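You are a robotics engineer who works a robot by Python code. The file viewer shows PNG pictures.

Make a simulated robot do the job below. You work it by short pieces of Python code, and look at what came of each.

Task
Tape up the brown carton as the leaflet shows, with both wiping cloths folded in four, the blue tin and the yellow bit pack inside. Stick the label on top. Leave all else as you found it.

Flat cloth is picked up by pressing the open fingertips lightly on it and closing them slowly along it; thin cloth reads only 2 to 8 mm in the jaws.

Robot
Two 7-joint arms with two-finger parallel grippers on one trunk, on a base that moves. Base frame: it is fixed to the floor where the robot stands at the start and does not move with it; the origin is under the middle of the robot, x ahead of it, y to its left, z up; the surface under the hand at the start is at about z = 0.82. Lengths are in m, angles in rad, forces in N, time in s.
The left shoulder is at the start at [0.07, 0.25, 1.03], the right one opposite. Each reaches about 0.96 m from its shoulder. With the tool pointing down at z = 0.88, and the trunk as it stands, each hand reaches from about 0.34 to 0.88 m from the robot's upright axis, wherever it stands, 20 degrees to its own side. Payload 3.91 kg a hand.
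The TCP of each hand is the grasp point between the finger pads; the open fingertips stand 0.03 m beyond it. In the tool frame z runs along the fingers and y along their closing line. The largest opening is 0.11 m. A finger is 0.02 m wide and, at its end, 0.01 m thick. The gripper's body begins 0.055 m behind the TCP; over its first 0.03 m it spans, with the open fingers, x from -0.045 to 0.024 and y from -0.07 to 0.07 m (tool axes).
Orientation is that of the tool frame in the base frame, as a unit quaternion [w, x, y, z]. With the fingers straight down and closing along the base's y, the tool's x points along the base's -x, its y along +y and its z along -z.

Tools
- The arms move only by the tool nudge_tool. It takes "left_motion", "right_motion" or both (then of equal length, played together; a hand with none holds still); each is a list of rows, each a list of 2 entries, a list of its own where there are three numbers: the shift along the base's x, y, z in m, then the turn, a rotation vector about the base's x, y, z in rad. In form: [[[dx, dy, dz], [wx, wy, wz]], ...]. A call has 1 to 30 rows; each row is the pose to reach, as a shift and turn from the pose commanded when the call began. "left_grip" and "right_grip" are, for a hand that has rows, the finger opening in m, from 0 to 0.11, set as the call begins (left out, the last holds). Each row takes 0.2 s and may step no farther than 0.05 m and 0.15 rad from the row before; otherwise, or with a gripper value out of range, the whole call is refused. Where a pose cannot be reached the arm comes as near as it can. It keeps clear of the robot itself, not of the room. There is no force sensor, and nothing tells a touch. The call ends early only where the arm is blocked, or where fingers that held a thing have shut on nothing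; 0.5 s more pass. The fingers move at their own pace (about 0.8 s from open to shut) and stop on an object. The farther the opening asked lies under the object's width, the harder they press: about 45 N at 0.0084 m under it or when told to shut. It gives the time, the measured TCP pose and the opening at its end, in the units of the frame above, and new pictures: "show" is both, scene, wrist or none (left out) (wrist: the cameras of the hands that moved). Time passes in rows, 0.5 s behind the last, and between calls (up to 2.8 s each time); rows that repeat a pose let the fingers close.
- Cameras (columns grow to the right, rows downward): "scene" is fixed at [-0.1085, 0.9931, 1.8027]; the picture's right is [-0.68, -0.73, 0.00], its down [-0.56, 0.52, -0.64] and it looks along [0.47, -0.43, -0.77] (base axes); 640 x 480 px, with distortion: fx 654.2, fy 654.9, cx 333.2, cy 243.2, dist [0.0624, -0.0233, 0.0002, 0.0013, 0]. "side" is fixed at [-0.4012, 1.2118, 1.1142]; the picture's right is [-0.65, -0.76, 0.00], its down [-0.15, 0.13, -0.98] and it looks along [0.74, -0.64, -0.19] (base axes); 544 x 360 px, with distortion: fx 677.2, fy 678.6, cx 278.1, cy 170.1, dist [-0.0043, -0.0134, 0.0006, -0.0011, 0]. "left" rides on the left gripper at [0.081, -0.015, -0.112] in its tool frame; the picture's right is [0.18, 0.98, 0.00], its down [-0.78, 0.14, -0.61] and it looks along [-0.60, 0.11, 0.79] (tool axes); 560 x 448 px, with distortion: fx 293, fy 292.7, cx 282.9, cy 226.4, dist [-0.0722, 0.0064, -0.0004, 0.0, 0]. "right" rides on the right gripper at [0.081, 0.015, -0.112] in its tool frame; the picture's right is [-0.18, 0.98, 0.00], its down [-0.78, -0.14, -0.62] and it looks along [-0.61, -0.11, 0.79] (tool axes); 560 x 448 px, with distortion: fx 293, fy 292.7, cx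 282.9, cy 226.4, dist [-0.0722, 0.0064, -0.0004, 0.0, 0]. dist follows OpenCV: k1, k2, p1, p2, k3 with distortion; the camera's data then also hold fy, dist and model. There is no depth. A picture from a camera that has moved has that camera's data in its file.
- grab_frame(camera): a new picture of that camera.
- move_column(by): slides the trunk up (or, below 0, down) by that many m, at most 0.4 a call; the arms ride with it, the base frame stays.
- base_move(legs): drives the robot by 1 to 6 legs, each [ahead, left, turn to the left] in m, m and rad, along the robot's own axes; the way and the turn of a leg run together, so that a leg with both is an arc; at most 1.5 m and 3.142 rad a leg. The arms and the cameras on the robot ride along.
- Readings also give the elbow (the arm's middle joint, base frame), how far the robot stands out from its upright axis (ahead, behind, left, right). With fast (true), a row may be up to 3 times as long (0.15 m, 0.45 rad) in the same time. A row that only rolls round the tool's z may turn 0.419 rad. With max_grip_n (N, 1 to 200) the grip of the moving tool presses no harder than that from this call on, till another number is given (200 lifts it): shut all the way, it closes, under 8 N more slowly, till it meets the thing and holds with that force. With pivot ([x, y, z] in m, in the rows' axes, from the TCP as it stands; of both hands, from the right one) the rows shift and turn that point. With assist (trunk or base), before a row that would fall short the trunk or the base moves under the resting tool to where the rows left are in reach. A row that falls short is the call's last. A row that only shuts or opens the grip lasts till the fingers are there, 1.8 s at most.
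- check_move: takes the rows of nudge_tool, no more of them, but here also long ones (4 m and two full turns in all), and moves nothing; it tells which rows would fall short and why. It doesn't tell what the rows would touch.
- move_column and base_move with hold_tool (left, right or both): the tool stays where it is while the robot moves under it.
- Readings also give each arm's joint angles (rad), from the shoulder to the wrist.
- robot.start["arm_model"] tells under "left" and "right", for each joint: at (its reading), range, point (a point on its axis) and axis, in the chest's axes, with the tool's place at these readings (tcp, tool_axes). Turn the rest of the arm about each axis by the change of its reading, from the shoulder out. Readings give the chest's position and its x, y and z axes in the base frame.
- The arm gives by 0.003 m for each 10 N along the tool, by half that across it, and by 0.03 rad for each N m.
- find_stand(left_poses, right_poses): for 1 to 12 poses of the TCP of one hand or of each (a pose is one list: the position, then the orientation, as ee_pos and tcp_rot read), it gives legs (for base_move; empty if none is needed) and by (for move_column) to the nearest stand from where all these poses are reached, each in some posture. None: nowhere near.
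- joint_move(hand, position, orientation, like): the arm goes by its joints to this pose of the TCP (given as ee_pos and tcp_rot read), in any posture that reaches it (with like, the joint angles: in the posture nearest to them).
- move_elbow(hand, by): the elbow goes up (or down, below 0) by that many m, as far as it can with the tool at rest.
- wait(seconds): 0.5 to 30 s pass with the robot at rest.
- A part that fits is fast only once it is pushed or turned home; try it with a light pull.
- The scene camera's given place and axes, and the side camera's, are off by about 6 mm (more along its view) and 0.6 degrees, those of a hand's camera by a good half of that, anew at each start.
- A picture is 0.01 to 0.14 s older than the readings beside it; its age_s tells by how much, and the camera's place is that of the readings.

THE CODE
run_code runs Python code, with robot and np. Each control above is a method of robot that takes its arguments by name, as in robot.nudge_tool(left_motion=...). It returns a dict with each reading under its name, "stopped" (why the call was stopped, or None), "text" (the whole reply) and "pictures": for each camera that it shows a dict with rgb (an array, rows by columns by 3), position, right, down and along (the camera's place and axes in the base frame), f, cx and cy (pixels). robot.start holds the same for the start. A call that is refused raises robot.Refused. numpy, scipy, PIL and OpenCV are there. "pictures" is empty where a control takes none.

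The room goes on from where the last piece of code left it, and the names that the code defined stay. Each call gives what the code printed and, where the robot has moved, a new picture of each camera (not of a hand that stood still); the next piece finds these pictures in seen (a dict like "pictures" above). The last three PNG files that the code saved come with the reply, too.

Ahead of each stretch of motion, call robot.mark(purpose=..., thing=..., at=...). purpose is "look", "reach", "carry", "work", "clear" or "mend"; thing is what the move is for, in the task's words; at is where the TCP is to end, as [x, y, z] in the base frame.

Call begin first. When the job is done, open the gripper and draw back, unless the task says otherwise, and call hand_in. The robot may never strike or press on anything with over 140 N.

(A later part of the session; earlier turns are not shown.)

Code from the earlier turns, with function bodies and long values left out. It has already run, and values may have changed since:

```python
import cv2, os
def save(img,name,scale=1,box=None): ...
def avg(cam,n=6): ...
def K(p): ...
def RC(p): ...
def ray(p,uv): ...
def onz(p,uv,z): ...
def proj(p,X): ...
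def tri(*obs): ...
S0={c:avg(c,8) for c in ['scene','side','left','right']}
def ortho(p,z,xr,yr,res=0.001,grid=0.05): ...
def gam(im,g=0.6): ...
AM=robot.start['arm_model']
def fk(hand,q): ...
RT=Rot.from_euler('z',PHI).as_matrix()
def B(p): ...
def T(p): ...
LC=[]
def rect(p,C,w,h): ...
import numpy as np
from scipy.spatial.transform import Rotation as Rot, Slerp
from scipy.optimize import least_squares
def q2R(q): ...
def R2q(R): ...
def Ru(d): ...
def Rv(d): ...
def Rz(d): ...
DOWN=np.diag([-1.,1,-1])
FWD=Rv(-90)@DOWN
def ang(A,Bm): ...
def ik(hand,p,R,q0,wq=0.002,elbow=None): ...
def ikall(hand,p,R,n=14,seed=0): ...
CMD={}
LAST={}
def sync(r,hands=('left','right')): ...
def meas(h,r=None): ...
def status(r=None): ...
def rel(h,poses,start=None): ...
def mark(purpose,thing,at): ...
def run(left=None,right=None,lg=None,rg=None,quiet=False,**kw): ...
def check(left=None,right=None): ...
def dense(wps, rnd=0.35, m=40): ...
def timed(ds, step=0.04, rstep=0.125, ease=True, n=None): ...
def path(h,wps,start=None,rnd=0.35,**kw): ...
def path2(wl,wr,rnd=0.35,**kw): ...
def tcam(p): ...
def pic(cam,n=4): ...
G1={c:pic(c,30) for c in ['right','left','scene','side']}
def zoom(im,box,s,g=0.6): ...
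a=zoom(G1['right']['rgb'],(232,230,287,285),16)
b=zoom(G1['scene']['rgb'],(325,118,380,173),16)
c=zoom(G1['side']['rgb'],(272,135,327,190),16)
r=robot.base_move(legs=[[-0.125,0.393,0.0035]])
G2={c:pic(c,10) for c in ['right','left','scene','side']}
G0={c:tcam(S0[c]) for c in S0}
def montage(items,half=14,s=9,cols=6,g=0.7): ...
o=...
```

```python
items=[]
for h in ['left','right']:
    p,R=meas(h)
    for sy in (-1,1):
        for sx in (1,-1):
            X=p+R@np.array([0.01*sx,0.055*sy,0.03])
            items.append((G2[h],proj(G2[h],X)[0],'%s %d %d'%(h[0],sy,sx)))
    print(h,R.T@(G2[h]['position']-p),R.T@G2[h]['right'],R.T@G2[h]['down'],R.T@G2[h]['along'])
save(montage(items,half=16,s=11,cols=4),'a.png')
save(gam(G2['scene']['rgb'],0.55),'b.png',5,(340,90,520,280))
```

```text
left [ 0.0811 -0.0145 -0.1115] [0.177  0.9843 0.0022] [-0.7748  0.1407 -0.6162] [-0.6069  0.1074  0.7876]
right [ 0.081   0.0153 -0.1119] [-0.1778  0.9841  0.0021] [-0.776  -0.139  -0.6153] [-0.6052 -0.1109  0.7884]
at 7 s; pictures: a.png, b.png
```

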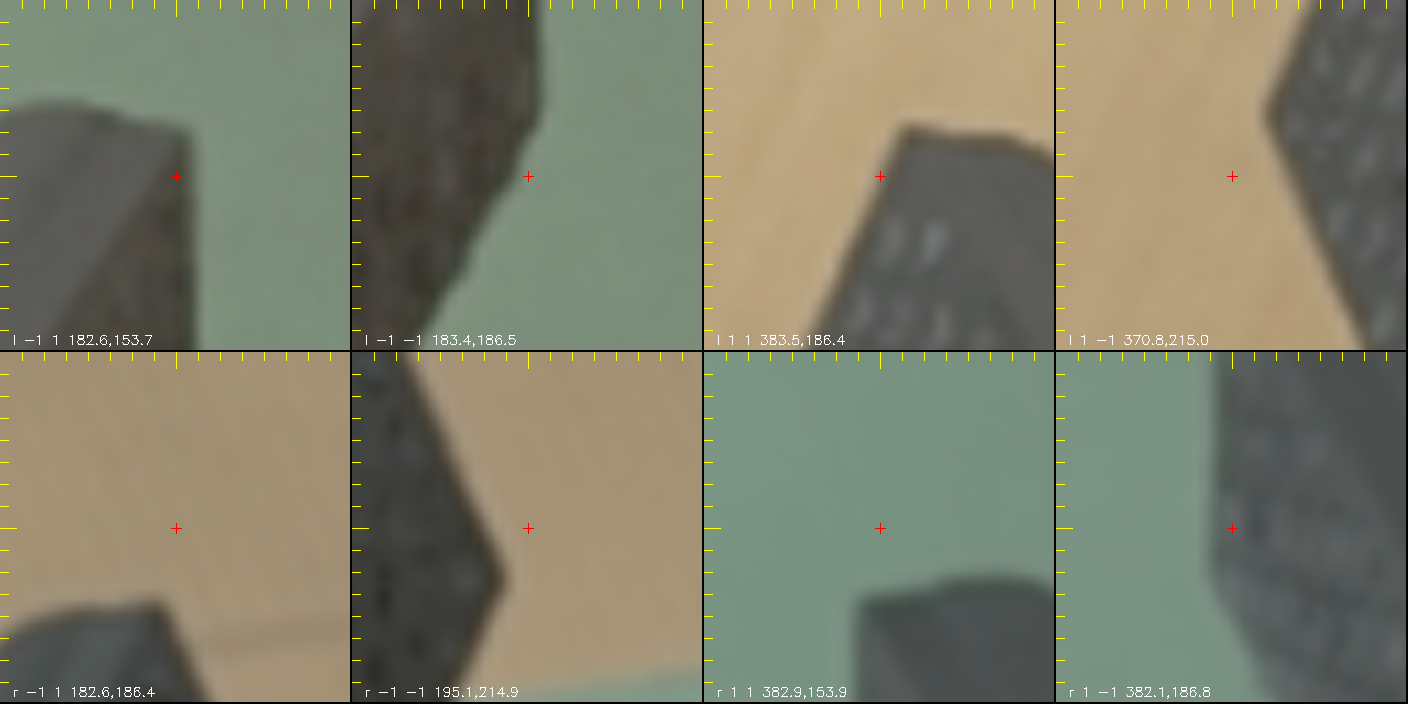

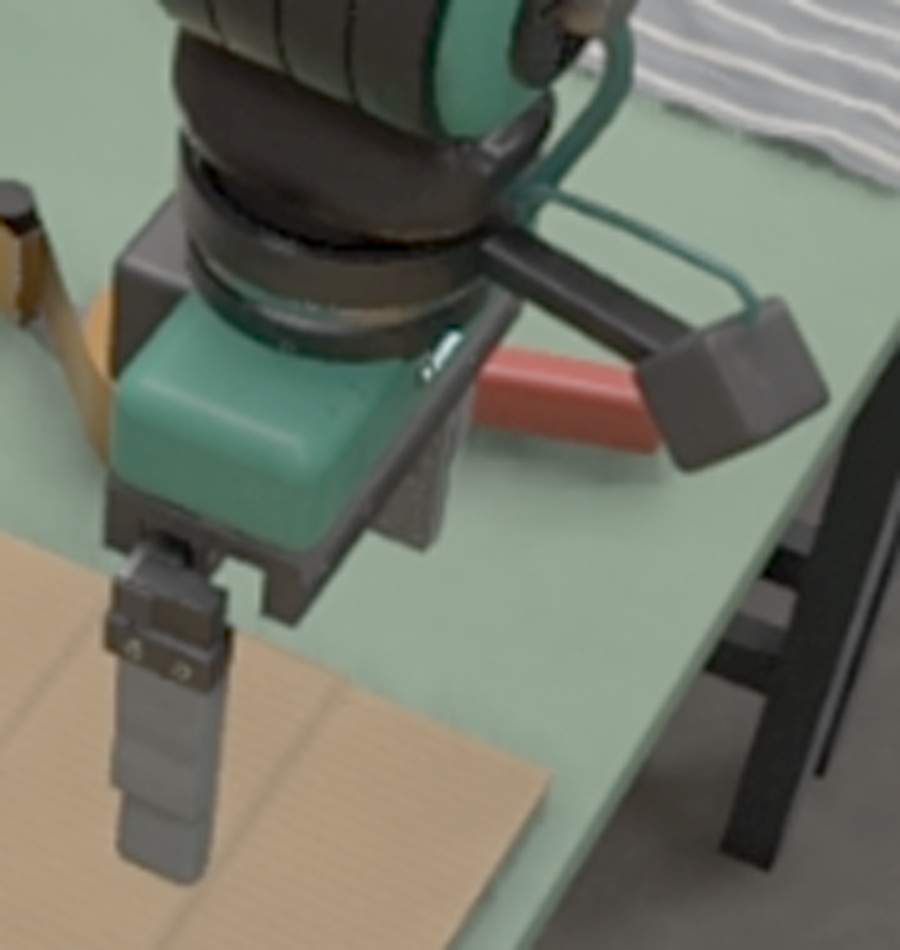

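```python
def patch(p,X,e1,e2,half,res):
    s=np.arange(-half,half+res/2,res);A,Bb=np.meshgrid(s,s)
    P3=X+A[...,None]*e1+Bb[...,None]*e2
    if np.min((P3.reshape(-1,3)-p['position'])@p['along'])<0.03: return None
    uv=proj(p,P3.reshape(-1,3)).reshape(A.shape+(2,)).astype(np.float32)
    H,W=p['rgb'].shape[:2];c=uv[len(s)//2,len(s)//2]
    if not(6<c[0]<W-6 and 6<c[1]<H-6): return None
    im=cv2.remap(p['rgb'].astype(np.float32),uv[...,0],uv[...,1],cv2.INTER_CUBIC,borderMode=cv2.BORDER_REPLICATE)
    im=np.log(np.maximum(im,0)+15);return cv2.GaussianBlur(im,(0,0),1.5)
def match(pr,p,X,e1,e2,half=0.016,srch=0.022,res=0.0005):
    a=patch(pr,X,e1,e2,half,res);b=patch(p,X,e1,e2,half+srch,res)
    if a is None or b is None: return None
    m=cv2.matchTemplate(b,a,cv2.TM_CCOEFF_NORMED);_,mx,_,(i,j)=cv2.minMaxLoc(m)
    if i in(0,m.shape[1]-1) or j in(0,m.shape[0]-1): return None
    return proj(p,X+(i*res-srch)*e1+(j*res-srch)*e2)[0],mx
eu,ev,ez=np.eye(3)
feats=[]
for u,v,z in [(0.668,0.611,0.826),(0.672,0.434,0.833),(0.674,0.180,0.833),(0.583,0.434,0.833),(0.482,0.434,0.833),(0.393,0.434,0.833),(0.393,0.181,0.833),(0.395,0.612,0.826),(0.483,0.613,0.826),(0.577,0.613,0.826),(0.482,0.177,0.833),(0.583,0.177,0.833)]:
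    feats.append((np.array([u,v,z]),eu,ev,0.016))
s0=G0['scene'];s1=G1['scene'];s2=G2['scene']
for uv,z,hf in [((383,156),0.873,0.045),((342,131),0.875,0.014),((392,85),0.845,0.02),((144,280),0.845,0.02),((328,52),0.895,0.015),((300,42),0.895,0.015),((419.5,89),0.822,0.016),((407,79),0.822,0.016),((521,126),0.822,0.016),((559,70),0.822,0.016),((474,168),0.86,0.014)]:
    feats.append((onz(s2,uv,z),eu,ev,hf))
LT=[T(x) for x in LC];l1=(LT[1]-LT[0])/np.linalg.norm(LT[1]-LT[0]);l2=LT[3]-LT[0];l2-=l1*(l1@l2);l2/=np.linalg.norm(l2)
for s,t in [(0.08,0.05),(0.3,0.05),(0.52,0.05),(0.15,0.28),(0.39,0.25),(0.63,0.25),(0.87,0.22),(0.16,0.55),(0.39,0.54),(0.63,0.56),(0.25,0.82),(0.7,0.87),(0.8,0.87),(0.86,0.75),(0.02,0.98),(0.98,0.98)]:
    feats.append(((1-t)*((1-s)*LT[0]+s*LT[1])+t*((1-s)*LT[3]+s*LT[2]),l1,l2,0.022))
views=[('scene',s2),('side',G2['side'])]+[(h,G[h]) for G in (G0,G1,G2) for h in ('left','right')]
OBS=[]
for k,(X,e1,e2,hf) in enumerate(feats):
    pr=s0 if k==7 else s2
    if k==12: pr=s1
    if k in(10,11): pr=G2['right']
    row=[]
    for vi,(c,p) in enumerate(views):
        if c=='side' and k<23: continue
        if c=='scene': p=s2 if k in(10,11) else pr
        m=match(pr,p,X,e1,e2,hf)
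        if m and m[1]>0.85: row.append((k,vi,m[0],m[1]))
    if len(row)>=2: OBS+=row
    print(k,[(r_[1],round(r_[3],2)) for r_ in row])
```

```text
0 [(0, 1.0)]
1 [(0, 1.0), (5, 0.96), (7, 0.92)]
2 [(0, 1.0), (5, 0.95)]
3 [(0, 1.0), (5, 0.99), (6, 0.99), (7, 0.98)]
4 [(0, 1.0), (2, 0.96), (4, 0.96), (6, 0.99), (7, 0.98)]
5 [(0, 1.0), (4, 0.91), (6, 0.95), (7, 0.97)]
6 [(0, 1.0), (2, 0.93), (7, 0.99)]
7 [(0, 1.0), (6, 0.97)]
8 [(0, 1.0)]
9 [(0, 1.0)]
10 [(0, 0.99), (2, 0.94), (7, 1.0)]
11 [(4, 0.86), (7, 1.0)]
12 [(0, 1.0)]
13 [(0, 1.0), (5, 0.94)]
14 [(0, 1.0)]
15 [(0, 1.0), (7, 0.94)]
16 [(0, 1.0)]
17 [(0, 1.0)]
18 [(0, 0.99)]
19 [(0, 1.0)]
20 [(0, 1.0)]
21 [(0, 1.0)]
22 [(0, 1.0)]
23 [(0, 1.0), (1, 0.97)]
24 [(0, 1.0), (1, 0.96)]
25 [(0, 1.0), (1, 0.94)]
26 [(0, 1.0), (1, 0.99)]
27 [(0, 1.0), (1, 0.99)]
28 [(0, 1.0), (1, 0.96)]
29 [(0, 1.0), (1, 0.99)]
30 [(0, 1.0), (1, 0.98)]
31 [(0, 1.0), (1, 0.99), (6, 0.99)]
32 [(0, 1.0), (1, 0.98)]
33 [(0, 1.0), (1, 0.99)]
34 [(0, 1.0), (1, 1.0), (7, 1.0)]
35 [(0, 1.0), (1, 1.0)]
36 [(0, 1.0), (1, 1.0)]
37 [(0, 1.0), (1, 0.94), (5, 0.96), (7, 0.98)]
38 [(0, 1.0), (1, 0.98), (4, 0.99)]
at 7 s; pictures: none, as the robot has not moved
```

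```python
TIP={'left':[((0.01,-0.055,0.03),(184.0,149.6)),((-0.01,-0.055,0.03),(184.8,180.7)),((0.01,0.055,0.03),(385.6,181.7)),((-0.01,0.055,0.03),(373.7,209.5))],
'right':[((0.01,-0.055,0.03),(181.3,192.9)),((-0.01,-0.055,0.03),(193.2,219.5)),((0.01,0.055,0.03),(380.8,160.2)),((-0.01,0.055,0.03),(379.9,191.3))]}
TIPW={h:[(meas(h)[0]+meas(h)[1]@np.array(a),b) for a,b in TIP[h]] for h in TIP}
def corr(p,c,dw=None):
    # c: rotation (3) and shift (3) in the camera's own axes
    q=dict(p);M=RC(p);M2=Rot.from_rotvec(c[:3]).as_matrix().T@M
    q['position']=p['position']+M.T@c[3:6]
    if dw is not None:
        q['position']=q['position']+dw[3:];M2=M2@Rot.from_rotvec(dw[:3]).as_matrix().T
    q['right'],q['down'],q['along']=M2;return q
names=['scene','side','left','right']
CAL={n:np.zeros(6) for n in names};DW=np.zeros((len(views),6));PTS=np.array([f[0] for f in feats])
def ba(OBS):
    global CAL,DW,PTS
    nv=len(views);P0=np.array([f[0] for f in feats])
    def unpack(x): return {n:x[6*i:6*i+6] for i,n in enumerate(names)},x[24:24+6*nv].reshape(nv,6),x[24+6*nv:].reshape(-1,3)
    byv=[[o for o in OBS if o[1]==vi] for vi in range(nv)]
    def f(x):
        C,D,P=unpack(x);e=[]
        for vi,(c,p) in enumerate(views):
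            if byv[vi]:
                q=corr(p,C[c],D[vi]);d=(proj(q,P[[o[0] for o in byv[vi]]])-np.array([o[2] for o in byv[vi]])).ravel()/0.5
                e.append(np.sign(d)*np.sqrt(4*np.log1p(d*d/4)))
            e.append(D[vi]/(np.array([0.003]*3+[0.002]*3) if vi>1 else 1e-5))
        for h in TIP:
            q=corr(G2[h],C[h]);e.append((proj(q,[a for a,b in TIPW[h]])-np.array([b for a,b in TIPW[h]])).ravel()/0.7)
        for n in names: e.append(C[n]/(np.array([0.01]*3+[0.006,0.006,0.01]) if n in('scene','side') else np.array([0.007]*3+[0.003]*3)))
        e.append(((P-P0)/0.03).ravel());return np.concatenate(e)
    s=least_squares(f,np.concatenate([CAL[n] for n in names]+[DW.ravel(),PTS.ravel()]),x_scale=0.01,max_nfev=40)
    CAL,DW,PTS=unpack(s.x);return s.cost
def rematch(th,srch):
    O=[]
    for k,(X0,e1,e2,hf) in enumerate(feats):
        X=PTS[k];pr=s0 if k==7 else (s1 if k==12 else s2);pr=corr(pr,CAL['scene'])
        ref0=pr
        if k in(10,11): pr=corr(views[5][1],CAL['right'],DW[5])
        row=[]
        for vi,(c,p) in enumerate(views):
            if c=='side' and k<23: continue
            q=ref0 if c=='scene' else corr(p,CAL[c],DW[vi])
            m=match(pr,q,X,e1,e2,hf,srch)
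            if m and m[1]>th: row.append((k,vi,m[0],m[1]))
        if len(row)>=2: O+=row
    return O
for it in range(3):
    print(len(OBS),ba(OBS));OBS=rematch(0.8,0.012 if it==0 else 0.006)
print(len(OBS),ba(OBS))
for n in names: print(n,np.degrees(CAL[n][:3]).round(2),(CAL[n][3:]*1000).round(1))
print((DW*1000).round(1))
for k in range(23): print(k,PTS[k],[(o[1],round(float(np.linalg.norm(proj(corr(views[o[1]][1],CAL[views[o[1]][0]],DW[o[1]]),PTS[k])[0]-o[2])),1)) for o in OBS if o[0]==k])
```

```text
69 25.511510753270287
71 20.16649111199284
76 20.580534591995423
76 20.830289989250886
scene [ 0.32  0.28 -0.33] [-1.1 -0.7  0.4]
side [-0.13  0.29  0.11] [3.  0.9 4.5]
left [-0.58  0.02  0.12] [-1.2  1.1  0.4]
right [ 0.21 -0.12 -0.05] [ 1.4 -2.4 -0.4]
[[-0.   0.   0.   0.   0.   0. ]
 [ 0.   0.  -0.  -0.  -0.  -0. ]
 [ 0.8 -0.7 -0.   0.8  1.2  1.7]
 [ 0.1  1.1  1.4 -1.3  0.5 -0.9]
 [ 0.  -1.   0.8  1.   0.9  0.6]
 [-1.2  0.9  0.9 -0.3 -0.1 -1.3]
 [ 0.6 -0.6  0.4  0.4  0.3 -0.2]
 [-0.7 -0.1 -1.  -1.  -1.   0.5]]
0 [0.668 0.611 0.826] []
1 [0.6702 0.4237 0.8325] [(0, 0.3), (5, 0.1), (7, 0.4)]
2 [0.6755 0.168  0.8333] [(0, 0.0), (5, 0.0)]
3 [0.5845 0.4235 0.832 ] [(0, 0.2), (5, 0.1), (6, 0.1), (7, 0.1)]
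4 [0.4853 0.4205 0.829 ] [(0, 0.3), (2, 0.2), (4, 0.2), (6, 0.1), (7, 0.5)]
5 [0.3939 0.4205 0.8286] [(0, 0.1), (4, 0.2), (6, 0.1), (7, 0.4)]
6 [0.3946 0.1635 0.8292] [(0, 0.1), (2, 0.1), (7, 0.2)]
7 [0.3945 0.6028 0.8244] [(0, 0.1), (6, 0.1)]
8 [0.483 0.613 0.826] []
9 [0.5749 0.6133 0.8261] [(0, 0.4), (7, 1.6)]
10 [0.4835 0.1778 0.8298] [(4, 0.2), (5, 0.2)]
11 [0.5836 0.1772 0.8312] [(3, 0.1), (4, 0.4), (5, 0.2)]
12 [0.6034 0.065  0.8709] [(0, 0.0), (7, 0.0)]
13 [0.7177 0.029  0.8707] [(0, 0.1), (5, 0.1)]
14 [ 0.7115 -0.1851  0.845 ] []
15 [0.831  0.544  0.8457] [(0, 0.1), (7, 0.2)]
16 [ 0.8717 -0.1581  0.895 ] []
17 [ 0.9503 -0.1583  0.895 ] []
18 [ 0.6603 -0.233   0.822 ] []
19 [ 0.7039 -0.2527  0.822 ] []
20 [ 0.4052 -0.235   0.8179] [(0, 0.1), (3, 0.0)]
21 [ 0.399 -0.472  0.822] []
22 [ 0.4297 -0.0077  0.86  ] []
at 7 s; pictures: none, as the robot has not moved
```

```python
def pic(cam,n=4): return corr(tcam(avg(cam,n)),CAL[cam])
def at(P,R,t): return (np.array(P,float)-R@np.array(t,float),R)
UW=0.533
RL0=Rz(-90)@DOWN;RL1=Ru(-40)@RL0
RR0=Ru(20)@DOWN;RR1=Ru(40)@DOWN
tR=(0,-0.055,0.03)
Lc=[at((UW,0.622,0.85),RL0,(0,0,0.03)),at((UW,0.615,0.83),RL1,(0,0,0.03)),((0.36,0.66,0.95),Rv(-60)@DOWN),((0.38,0.604,0.94),FWD),((0.43,0.604,0.94),FWD),((0.55,0.55,1.09),DOWN),((0.42,0.42,1.09),Rz(90)@DOWN)]
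Rc=[at((UW,0.150,0.85),RR0,tR),at((UW,0.35,0.96),RR1,tR),((0.36,0.28,1.0),Rv(-60)@DOWN),((0.38,0.35,0.94),FWD),((0.43,0.35,0.94),FWD),((0.55,0.295,1.09),DOWN),((0.68,0.42,1.09),Rz(90)@DOWN)]
r=robot.check_move(left_motion=rel('left',Lc));print(r['text'])
r=robot.check_move(right_motion=rel('right',Rc));print(r['text']);print(r.keys())
```

```text
left hand would fall short: row 1, 2, 3, 4, 5, 6, 7 (row 1: joint 1, 2 at its end (1 is at the shoulder); short by 0.092 m and 0.279 rad; the last pose is in reach with the trunk moved by 0.1 m; with assist the robot looks for a place from which the rows are in reach)
right hand would fall short: row 4, 5, 6, 7 (row 4: joint 3, 5 at its end (1 is at the shoulder); short by 0.07 m and 0.401 rad; the last pose is in reach with the trunk moved by 0.05 m; with assist the robot looks for a place from which the rows are in reach)
dict_keys(['stopped', 'text', 'right hand would fall short', 'pictures'])
at 7 s; pictures: scene, side
```

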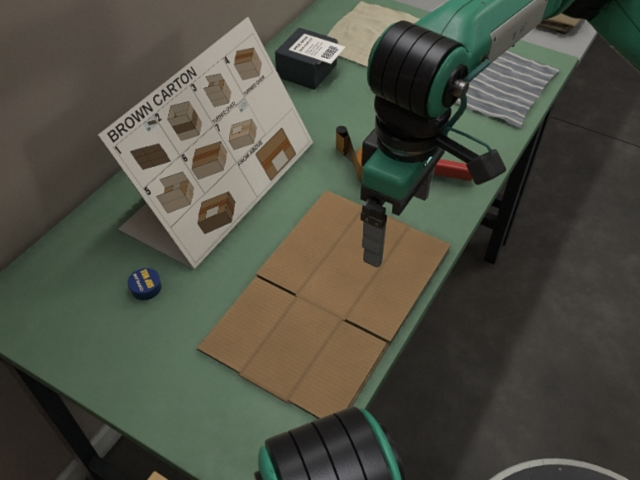

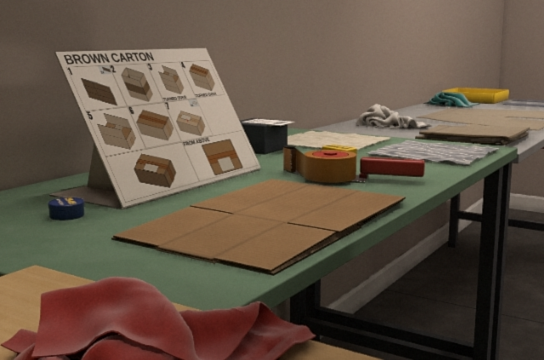

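```python
lib3='''
RG=np.array(AM['left']['range'])
def _Ry(a): c,s=np.cos(a),np.sin(a);return np.array([[c,0,s],[0,1,0],[-s,0,c]])
def chest(r=None):
    r=r or LAST['r'];return T(r['chest position']),RT.T@np.array(r['chest axes']).T
PSI=np.radians(np.arange(-60,181,5))
def sols(h,p,R,ch=None):
    # all postures over the swivel (0: elbow down, 90: out); gives [psi, wrist branch, 7] and elbows
    c,Rc=ch or chest();p=Rc.T@(np.array(p)-c);R=Rc.T@R
    M=np.diag([1,-1.,1]) if h=='right' else np.eye(3)
    p=M@p;R=M@R@M
    S=np.array([0.0669,0.25,0.0005]);W=p-0.19*R[:,2];d=W-S;D=np.linalg.norm(d)
    a=np.array([0.02,0,-0.4]);b=np.array([-0.02,0,-0.37]);la,lb=np.linalg.norm(a),np.linalg.norm(b)
    cs=(D*D-la*la-lb*lb)/(2*la*lb)
    if abs(cs)>1: return None
    q4=np.arccos(cs)+np.arctan(0.02/0.4)+np.arctan(0.02/0.37)
    w0=a+_Ry(-q4)@b;n=d/D;dn=np.array([0,0,-1.]);e0=dn-n*(n@dn);e0/=np.linalg.norm(e0);e1=np.cross(n,e0)
    n0=w0/np.linalg.norm(w0);f0=a-n0*(n0@a);f0/=np.linalg.norm(f0);F0=np.stack([n0,f0,np.cross(n0,f0)],1)
    E=np.cos(PSI)[:,None]*e0+np.sin(PSI)[:,None]*e1
    F=np.stack([np.tile(n,(len(PSI),1)),E,np.cross(n,E)],2);Rs=F@F0.T
    eu_=Rot.from_matrix(Rs).as_euler('YXZ');q123=np.stack([-eu_[:,0],eu_[:,1],eu_[:,2]],1)
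    q123[:,0]=np.where(q123[:,0]<-2,q123[:,0]+2*np.pi,q123[:,0])
    Rw=np.transpose(Rs@_Ry(-q4),(0,2,1))@R@DOWN.T
    z=Rot.from_matrix(Rw).as_euler('ZYZ');wr=lambda x:(x+np.pi)%(2*np.pi)-np.pi
    N=np.stack([z[:,0],-z[:,1],z[:,2]],1);Fl=np.stack([wr(z[:,0]+np.pi),z[:,1],wr(z[:,2]+np.pi)],1)
    Q=np.stack([np.hstack([q123,np.full((len(PSI),1),q4),w]) for w in (N,Fl)],1)
    El=(Rc@(M@(S+Rs@a).T)).T+c
    return Q,El
def margin(Q): return np.min(np.minimum(Q-RG[:,0],RG[:,1]-Q),-1)
def chain(h,poses,ch=None,q0=None,verbose=True,every=None):
    out=[]
    SS=[sols(h,p,R,ch) for p,R in poses]
    if any(s is None for s in SS): print('out of reach',[i for i,s in enumerate(SS) if s is None]);return
    Qs=[s[0].reshape(-1,7) for s in SS];res=[]
    for br in ((0,1) if q0 is None else (None,)):
        m=margin(Qs[0]);cost=np.exp(-m/0.15)
        cost=np.where((np.arange(len(m))%2==br) if q0 is None else (np.arange(len(m))==np.argmin(np.abs(Qs[0]-q0).max(1))),cost,1e12);bk=[]
        for i in range(1,len(Qs)):
            dq=np.abs(Qs[i][:,None]-Qs[i-1][None]);C=cost[None]+np.where(dq.max(2)<0.7,0.5*(dq**2).sum(2),1e9)
            j=C.argmin(1);bk.append(j);cost=C.min(1)+np.exp(-margin(Qs[i])/0.15)
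        k=[int(cost.argmin())]
        for j in bk[::-1]: k.append(int(j[k[-1]]))
        k=k[::-1];qs=np.array([Qs[i][k[i]] for i in range(len(k))]);el=np.array([SS[i][1][k[i]//2] for i in range(len(k))])
        res.append((qs,el))
        if verbose:
            print(h,'branch',br,'cost %.1f'%cost.min(),'min margin %.2f at %d'%(margin(qs).min(),margin(qs).argmin()))
            if cost.min()<1e8:
                for i in sorted(set(list(range(0,len(k),every or max(1,len(k)//8)))+[len(k)-1])): print('   ',i,poses[i][0].round(2),qs[i].round(2),'psi',int(np.degrees(PSI[k[i]//2])),'el',el[i].round(2))
    return res
'''
exec(lib3)
import warnings;warnings.filterwarnings('ignore')
Q,El=sols('right',*meas('right'));i=np.argmin(np.abs(Q.reshape(-1,7)-LAST['r']['right_joint angles']).max(1));print(Q.reshape(-1,7)[i],El[i//2],LAST['r']['right_joint angles'])
Lc=[(np.array(p),R) for p,R in Lc];Rc=[(np.array(p),R) for p,R in Rc]
cl=chain('left',path('left',Lc[1:],start=Lc[0]));cr=chain('right',path('right',Rc[1:],start=Rc[0]))
```

```text
[ 2.0347  0.1126 -1.5432  1.5227 -1.1148  1.6619 -1.7017] [0.3079 0.1447 1.409 ] [2.021, 0.112, -1.522, 1.529, -1.127, 1.677, -1.688]
left branch 0 cost 5.7 min margin 0.11 at 18
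    0 [0.53 0.62 0.88] [ 1.31  0.63 -1.59  1.43  1.43 -1.33 -0.76] psi 90 el [0.27 0.89 1.14]
    6 [0.52 0.64 0.86] [ 0.83  0.76 -0.99  1.44  1.68 -1.1  -1.1 ] psi 70 el [0.18 0.93 1.03]
    12 [0.44 0.65 0.91] [ 0.4   0.98 -0.73  2.06  0.82 -0.74  0.11] psi 70 el [0.05 0.99 1.02]
    18 [0.37 0.65 0.95] [ 0.4   0.98 -0.98  2.41 -0.15 -1.3   1.29] psi 70 el [0.05 0.99 1.02]
    24 [0.44 0.6  0.95] [ 0.82  0.84 -1.53  2.15 -0.65 -1.34  1.7 ] psi 80 el [0.15 0.95 1.04]
    30 [0.49 0.58 1.02] [ 1.26  0.74 -1.39  2.05  0.65 -1.44  1.3 ] psi 80 el [0.24 0.92 1.14]
    36 [0.53 0.54 1.08] [ 1.88  0.45 -1.93  1.48  1.87 -1.38  0.96] psi 110 el [0.3  0.83 1.33]
    42 [0.49 0.49 1.09] [ 1.9   0.39 -1.9   1.58  1.87 -1.38  1.88] psi 110 el [0.31 0.8  1.34]
    48 [0.42 0.42 1.09] [ 2.19  0.16 -2.22  1.71  2.2  -1.06  2.67] psi 135 el [0.28 0.72 1.45]
    49 [0.42 0.42 1.09] [ 2.25  0.12 -2.28  1.71  2.28 -1.01  2.7 ] psi 140 el [0.27 0.7  1.47]
left branch 1 cost 7.1 min margin 0.10 at 10
    0 [0.53 0.62 0.88] [ 1.45  0.61 -1.8   1.43 -1.59  1.21  2.39] psi 100 el [0.28 0.88 1.18]
    6 [0.52 0.64 0.86] [ 1.37  0.82 -1.86  1.44 -0.89  0.72  1.84] psi 105 el [0.23 0.95 1.17]
    12 [0.44 0.65 0.91] [ 1.54  1.07 -2.13  2.06  0.26 -0.38  1.13] psi 110 el [0.15 1.01 1.21]
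    18 [0.37 0.65 0.95] [ 1.43  0.99 -2.13  2.41 -0.12 -1.38  1.89] psi 105 el [0.18 0.99 1.18]
    24 [0.44 0.6  0.95] [ 1.33  0.74 -2.13  2.15 -0.51 -1.56  2.04] psi 105 el [0.24 0.93 1.14]
    30 [0.49 0.58 1.02] [ 1.73  0.7  -1.95  2.05  0.78 -1.19  1.6 ] psi 105 el [0.26 0.91 1.27]
    36 [0.53 0.54 1.08] [ 1.88  0.45 -1.93  1.48  1.87 -1.38  0.96] psi 110 el [0.3  0.83 1.33]
    42 [0.49 0.49 1.09] [ 1.9   0.39 -1.9   1.58  1.87 -1.38  1.88] psi 110 el [0.31 0.8  1.34]
    48 [0.42 0.42 1.09] [ 2.19  0.16 -2.22  1.71  2.2  -1.06  2.67] psi 135 el [0.28 0.72 1.45]
    49 [0.42 0.42 1.09] [ 2.25  0.12 -2.28  1.71  2.28 -1.01  2.7 ] psi 140 el [0.27 0.7  1.47]
out of reach [46]
at 7 s; pictures: none, as the robot has not moved
```

```python
Rc[-1]=(np.array((0.645,0.40,1.07)),Rz(90)@DOWN);Rc[-2]=(np.array((0.52,0.295,1.09)),DOWN)
cr=chain('right',path('right',Rc[1:],start=Rc[0]))
```

```text
right branch 0 cost 4.6 min margin 0.11 at 14
    0 [0.53 0.21 0.91] [ 1.24  0.74 -1.43  1.46  1.65 -1.21  0.64] psi 85 el [ 0.24 -0.09  1.13]
    5 [0.52 0.35 1.01] [ 1.1   0.57 -1.07  1.6   1.56 -1.24  0.87] psi 65 el [ 0.26 -0.03  1.08]
    10 [0.44 0.32 1.01] [ 0.96  0.69 -1.07  2.14  0.76 -1.37  1.26] psi 65 el [ 0.22 -0.07  1.05]
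    15 [0.37 0.29 0.99] [ 0.79  0.69 -1.33  2.4  -0.16 -1.67  1.37] psi 65 el [ 0.18 -0.07  1.01]
    20 [0.43 0.35 0.94] [ 0.82  0.53 -1.6   2.02 -0.77 -1.53  1.65] psi 70 el [ 0.21 -0.02  0.99]
    25 [0.47 0.33 1.  ] [ 1.29  0.6  -1.62  2.12  0.31 -1.51  1.59] psi 85 el [ 0.28 -0.04  1.14]
    30 [0.5  0.31 1.06] [ 1.74  0.57 -1.77  1.81  1.36 -1.33  1.28] psi 100 el [ 0.29 -0.03  1.28]
    35 [0.54 0.32 1.08] [ 1.87  0.39 -1.92  1.41  1.88 -1.39  0.66] psi 110 el [0.31 0.03 1.33]
    40 [0.59 0.36 1.08] [ 1.81  0.24 -1.9   1.14  1.9  -1.42 -0.05] psi 110 el [0.33 0.09 1.32]
    45 [0.64 0.4  1.07] [ 1.71  0.05 -1.81  0.78  1.83 -1.51 -0.81] psi 105 el [0.35 0.17 1.28]
    46 [0.64 0.4  1.07] [ 1.7   0.02 -1.81  0.73  1.83 -1.51 -0.88] psi 105 el [0.35 0.18 1.28]
right branch 1 cost 31.7 min margin -0.25 at 0
    0 [0.53 0.21 0.91] [ 1.98  0.32 -2.82  1.46 -0.07  0.6   3.05] psi 155 el [0.31 0.05 1.37]
    5 [0.52 0.35 1.01] [ 2.09  0.3  -2.61  1.6   0.13  0.51  3.04] psi 145 el [0.29 0.06 1.41]
    10 [0.44 0.32 1.01] [ 1.82  0.69 -2.07  2.14  0.85 -0.85  1.8 ] psi 110 el [ 0.26 -0.07  1.3 ]
    15 [0.37 0.29 0.99] [ 1.2   0.7  -1.75  2.4  -0.02 -1.7   1.71] psi 85 el [ 0.25 -0.07  1.11]
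    20 [0.43 0.35 0.94] [ 0.82  0.53 -1.6   2.02 -0.77 -1.53  1.65] psi 70 el [ 0.21 -0.02  0.99]
    25 [0.47 0.33 1.  ] [ 1.29  0.6  -1.62  2.12  0.31 -1.51  1.59] psi 85 el [ 0.28 -0.04  1.14]
    30 [0.5  0.31 1.06] [ 1.74  0.57 -1.77  1.81  1.36 -1.33  1.28] psi 100 el [ 0.29 -0.03  1.28]
    35 [0.54 0.32 1.08] [ 1.87  0.39 -1.92  1.41  1.88 -1.39  0.66] psi 110 el [0.31 0.03 1.33]
    40 [0.59 0.36 1.08] [ 1.81  0.24 -1.9   1.14  1.9  -1.42 -0.05] psi 110 el [0.33 0.09 1.32]
    45 [0.64 0.4  1.07] [ 1.71  0.05 -1.81  0.78  1.83 -1.51 -0.81] psi 105 el [0.35 0.17 1.28]
    46 [0.64 0.4  1.07] [ 1.7   0.02 -1.81  0.73  1.83 -1.51 -0.88] psi 105 el [0.35 0.18 1.28]
at 7 s; pictures: none, as the robot has not moved
```

```python
def jmove(h,pose,like):
    r=robot.joint_move(hand=h,position=[float(a) for a in B(pose[0])],orientation=R2q(RT@pose[1]),like=[float(a) for a in like])
    LAST['r']=r;CMD[h]=(np.array(pose[0],float),pose[1]);status(r);return r
def like(h,pose,psi,br=0):
    Q,El=sols(h,*pose);return Q[np.argmin(np.abs(np.degrees(PSI)-psi)),br]
pR=at((UW,0.148,0.93),RR0,tR);pL=at((UW,0.625,0.93),RL0,(0,0,0.03))
print(like('right',pR,80),like('left',pL,80))
mark('reach','brown carton',pR[0]);r=jmove('right',pR,like('right',pR,80))
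mark('reach','brown carton',pL[0]);r=jmove('left',pL,like('left',pL,80))
```

```text
[ 1.275   0.7799 -1.311   1.507   1.6295 -1.3779  0.6773] [ 1.306   0.6278 -1.3677  1.4982  1.3505 -1.5997 -0.7288]
t 12.5 stopped: None base [-0.122   0.4124] 0.2 chest z 1.2301
  left [0.2526 0.8537 1.2175] err [ 0.5 -2.1  0.8] rot [ 0.1 -0.  -0. ] w 0.1101 q [ 0.16  1.78  0.26  2.16  1.99 -1.8   0.65] elb [-0.05  1.05  1.32]
  right [0.5333 0.1892 0.9768] err [ 0.3 -0.2 -0.2] rot [-0.  -0.2 -0.1] w 0.1101 q [ 1.24  0.78 -1.26  1.52  1.6  -1.4   0.69] elb [ 0.24 -0.1   1.14]
t 16.4 stopped: None base [-0.122   0.4124] 0.2 chest z 1.2294
  left [0.5329 0.624  0.9605] err [-0.1 -1.   0.5] rot [-0.1  0.1 -0. ] w 0.1101 q [ 1.28  0.64 -1.32  1.52  1.33 -1.62 -0.73] elb [0.27 0.89 1.14]
  right [0.5334 0.1888 0.977 ] err [ 0.4 -0.6 -0. ] rot [ 0.1 -0.2 -0.1] w 0.1101 q [ 1.24  0.78 -1.26  1.53  1.6  -1.4   0.7 ] elb [ 0.23 -0.1   1.14]
at 16 s; pictures: scene, right, left, side
```

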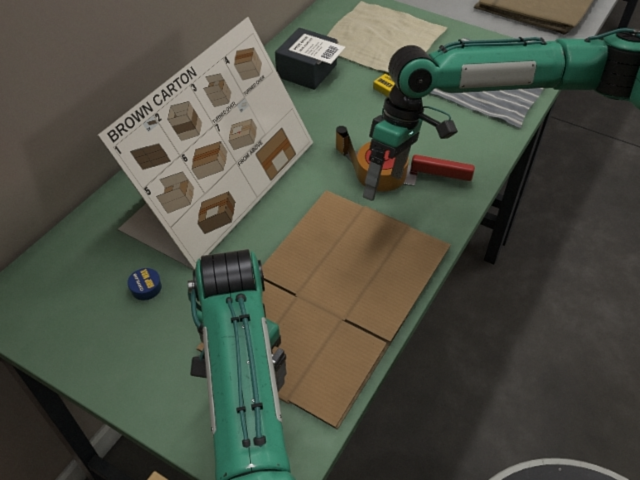

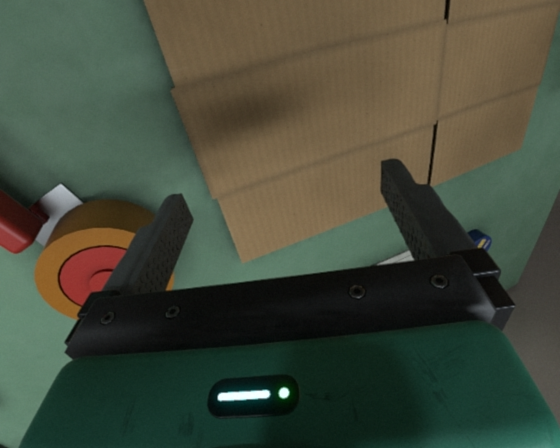

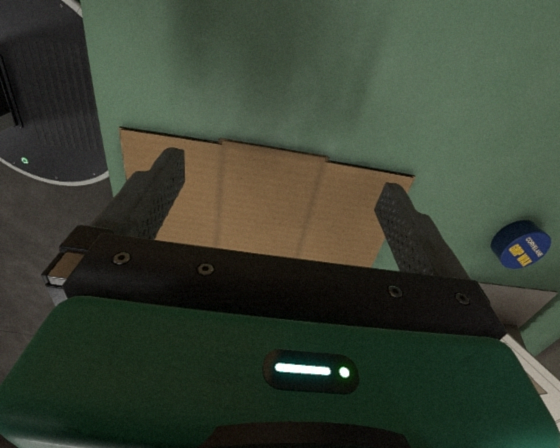

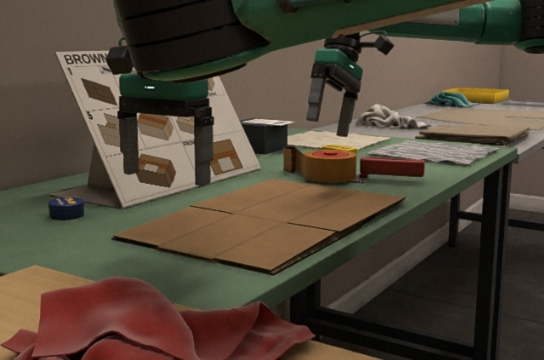

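```python
G3={c:pic(c) for c in ['right','left']}
print([onz(G3['right'],uv,0.831) for uv in [(171,90),(213,198)]],[onz(G3['left'],uv,0.822) for uv in [(221,139.5),(326,158)]])
pR=at((UW,0.150,0.836),RR0,tR);pL=at((UW,0.622,0.832),RL0,(0,0,0.03))
mark('reach','brown carton',pR[0])
a,b=path2([pL],[pR],step=0.03)
run(a,b,lg=0.05)
G4={c:pic(c) for c in ['right','left','side']}
print(tri((G3['right'],(171,90)),(corr(G1['right'],CAL['right']),(321.3,78.5))))
save(gam(G4['right']['rgb']),'a.png',4,(100,20,340,290));save(gam(G4['left']['rgb']),'b.png',4,(130,80,430,270));save(gam(G4['side']['rgb']),'c.png',4,(100,120,420,290))
```

```text
[array([0.4861, 0.1591, 0.831 ]), array([0.5865, 0.16  , 0.831 ])] [array([0.4811, 0.5949, 0.822 ]), array([0.5779, 0.5938, 0.822 ])]
t 17.9 stopped: None base [-0.122   0.4124] 0.2 chest z 1.2292
  left [0.5326 0.6219 0.8621] err [-0.4 -0.1  0.1] rot [-0.1  0.2 -0. ] w 0.0498 q [ 1.15  0.6  -1.37  1.43  1.24 -1.48 -0.76] elb [0.26 0.88 1.09]
  right [0.5332 0.191  0.8828] err [ 0.2 -0.4 -0.2] rot [ 0.1  0.  -0.1] w 0.1101 q [ 1.13  0.74 -1.31  1.45  1.54 -1.27  0.63] elb [ 0.23 -0.09  1.1 ]
(array([0.4821, 0.1602, 0.8543]), [0.0009, 0.0009])
at 18 s; pictures: scene, right, left, side, a.png, b.png, c.png
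```

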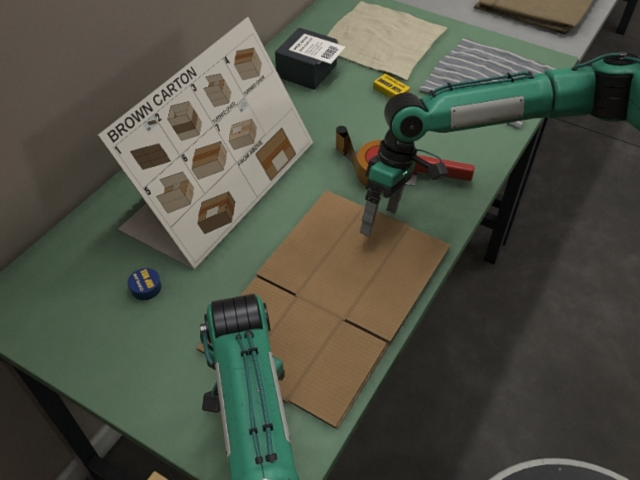

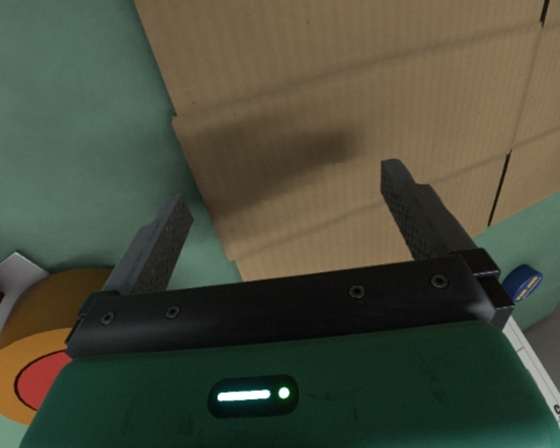

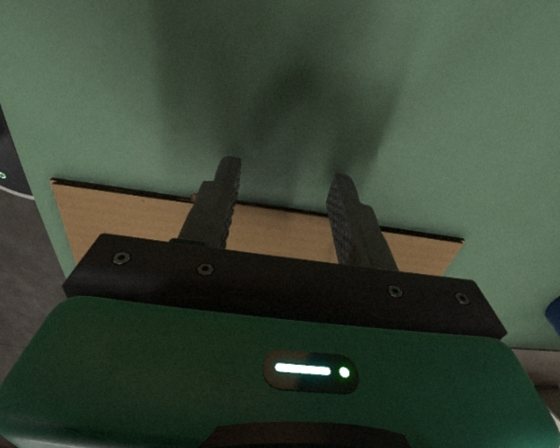

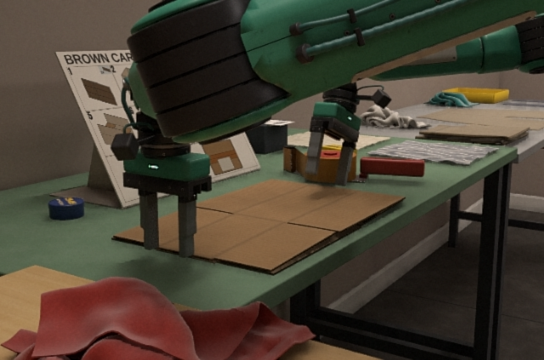

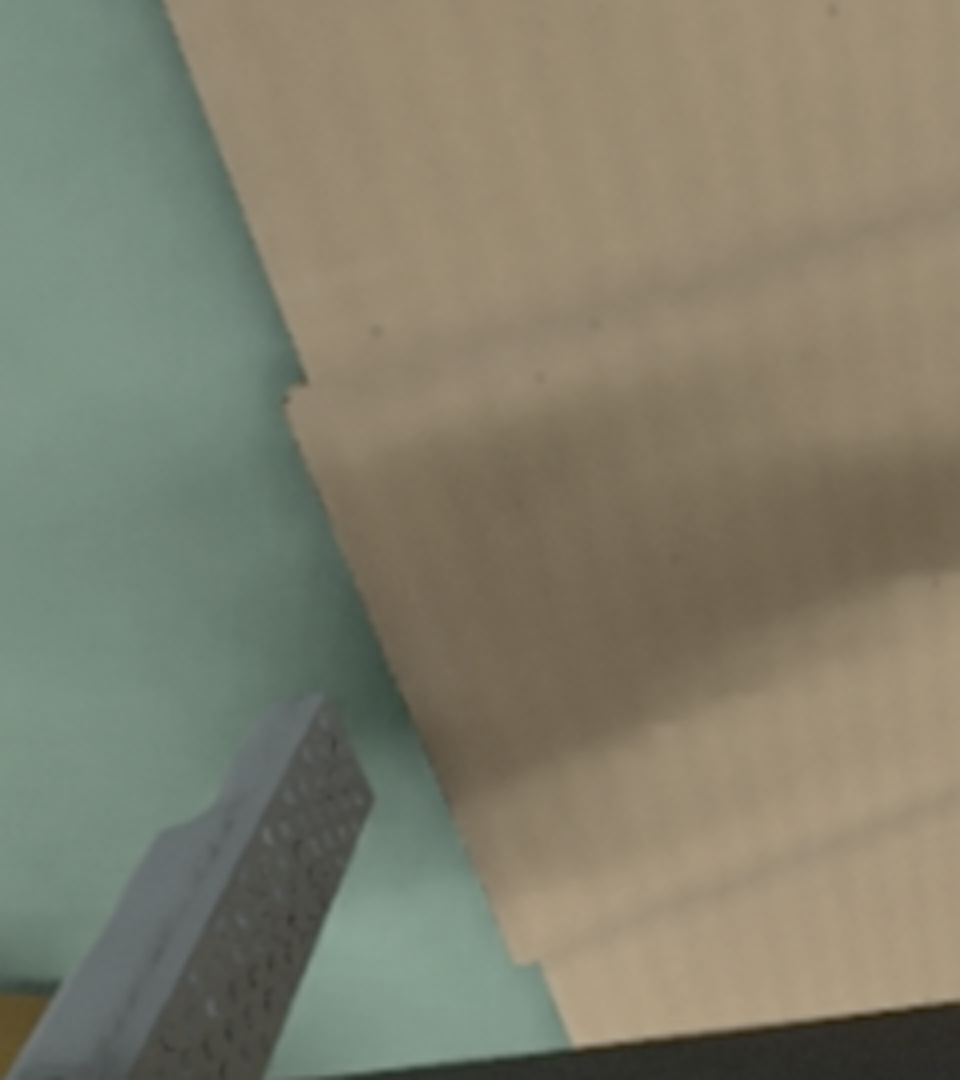

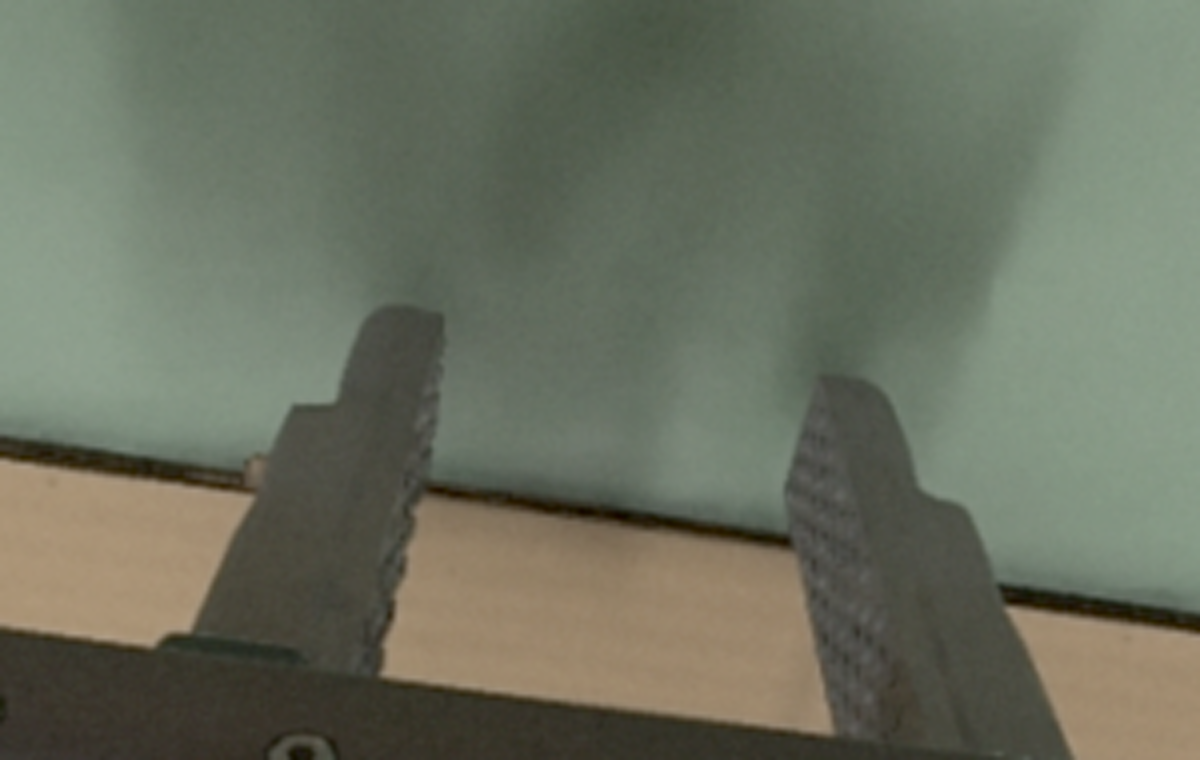

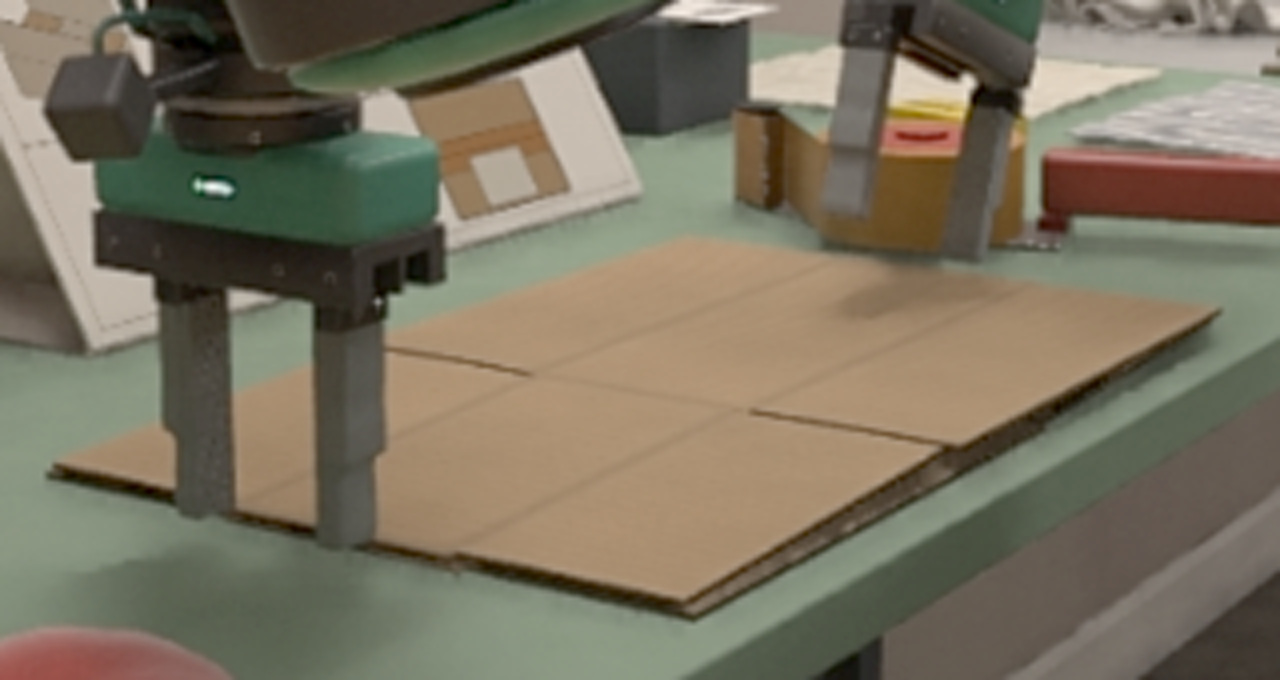

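```python
for a,b in [((171,90),(171.3,117.5)),((213,198),(229.5,261.3))]: print('R',tri((G3['right'],a),(G4['right'],b)))
it=[(G3['left'],(120.5,128.5),'3'),(G3['left'],(413,176),'3'),(G3['left'],(221,139.5),'3'),(G4['left'],(52,182),'4'),(G4['left'],(463,241),'4'),(G4['left'],(191,196),'4')]
save(montage(it,half=12,s=14,cols=3),'a.png')
for k in (1,3,4):
    m=match(G3['right'],G4['right'],PTS[k],eu,ev,0.012,0.008)
    if m: print(k,m[1],tri((G3['right'],proj(G3['right'],PTS[k])[0]),(G4['right'],m[0])))
for X in [(0.395,0.596,0.82),(0.665,0.594,0.82)]:
    m=match(G3['left'],G4['left'],np.array(X),eu,ev,0.012,0.012)
    if m: print(m[1],tri((G3['left'],proj(G3['left'],X)[0]),(G4['left'],m[0])))
```

```text
R (array([0.4887, 0.1586, 0.8127]), [0.0001, 0.0001])
R (array([0.5846, 0.16  , 0.8346]), [0.0, 0.0])
3 0.9937854409217834 (array([0.5853, 0.4249, 0.8304]), [0.0, 0.0])
4 0.994843602180481 (array([0.4853, 0.4192, 0.8302]), [0.0002, 0.0002])
0.9549245238304138 (array([0.3948, 0.5963, 0.8201]), [0.0003, 0.0003])
0.9665841460227966 (array([0.6659, 0.5934, 0.8185]), [0.0, 0.0])
at 18 s; pictures: a.png
```

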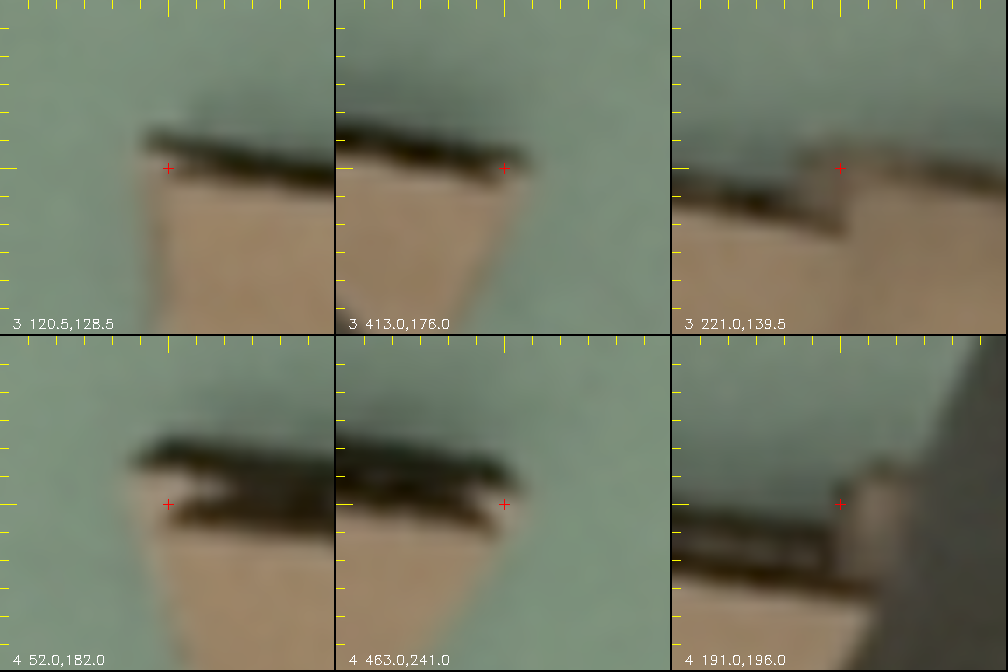

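```python
pL=at((0.531,0.610,0.8175),RL0,(0,0,0.03))
pR=at((0.535,0.1645,0.822),RR0,tR)
mark('work','brown carton',pR[0])
a=path('left',[at((0.531,0.616,0.8185),RL0,(0,0,0.03)),pL],n=3)
b=path('right',[at((0.535,0.153,0.8222),RR0,tR),pR],n=5)
run(a,b)
G5={c:pic(c) for c in ['right','left','side']}
save(gam(G5['right']['rgb']),'a.png',4,(100,20,340,290));save(gam(G5['left']['rgb']),'b.png',4,(130,80,430,270));save(gam(G5['side']['rgb']),'c.png',4,(100,120,420,290))
```

```text
t 19.6 stopped: None base [-0.122   0.4124] 0.2 chest z 1.2292
  left [0.5305 0.6094 0.8476] err [-0.5 -0.6  0.1] rot [-0.1  0.2 -0. ] w 0.0498 q [ 1.14  0.58 -1.39  1.42  1.23 -1.45 -0.75] elb [0.26 0.87 1.09]
  right [0.5353 0.2038 0.8701] err [ 0.3 -2.1  1.1] rot [-0.6  0.  -0.1] w 0.1101 q [ 1.12  0.71 -1.32  1.43  1.51 -1.26  0.64] elb [ 0.24 -0.08  1.1 ]
at 20 s; pictures: scene, right, left, side, a.png, b.png, c.png
```

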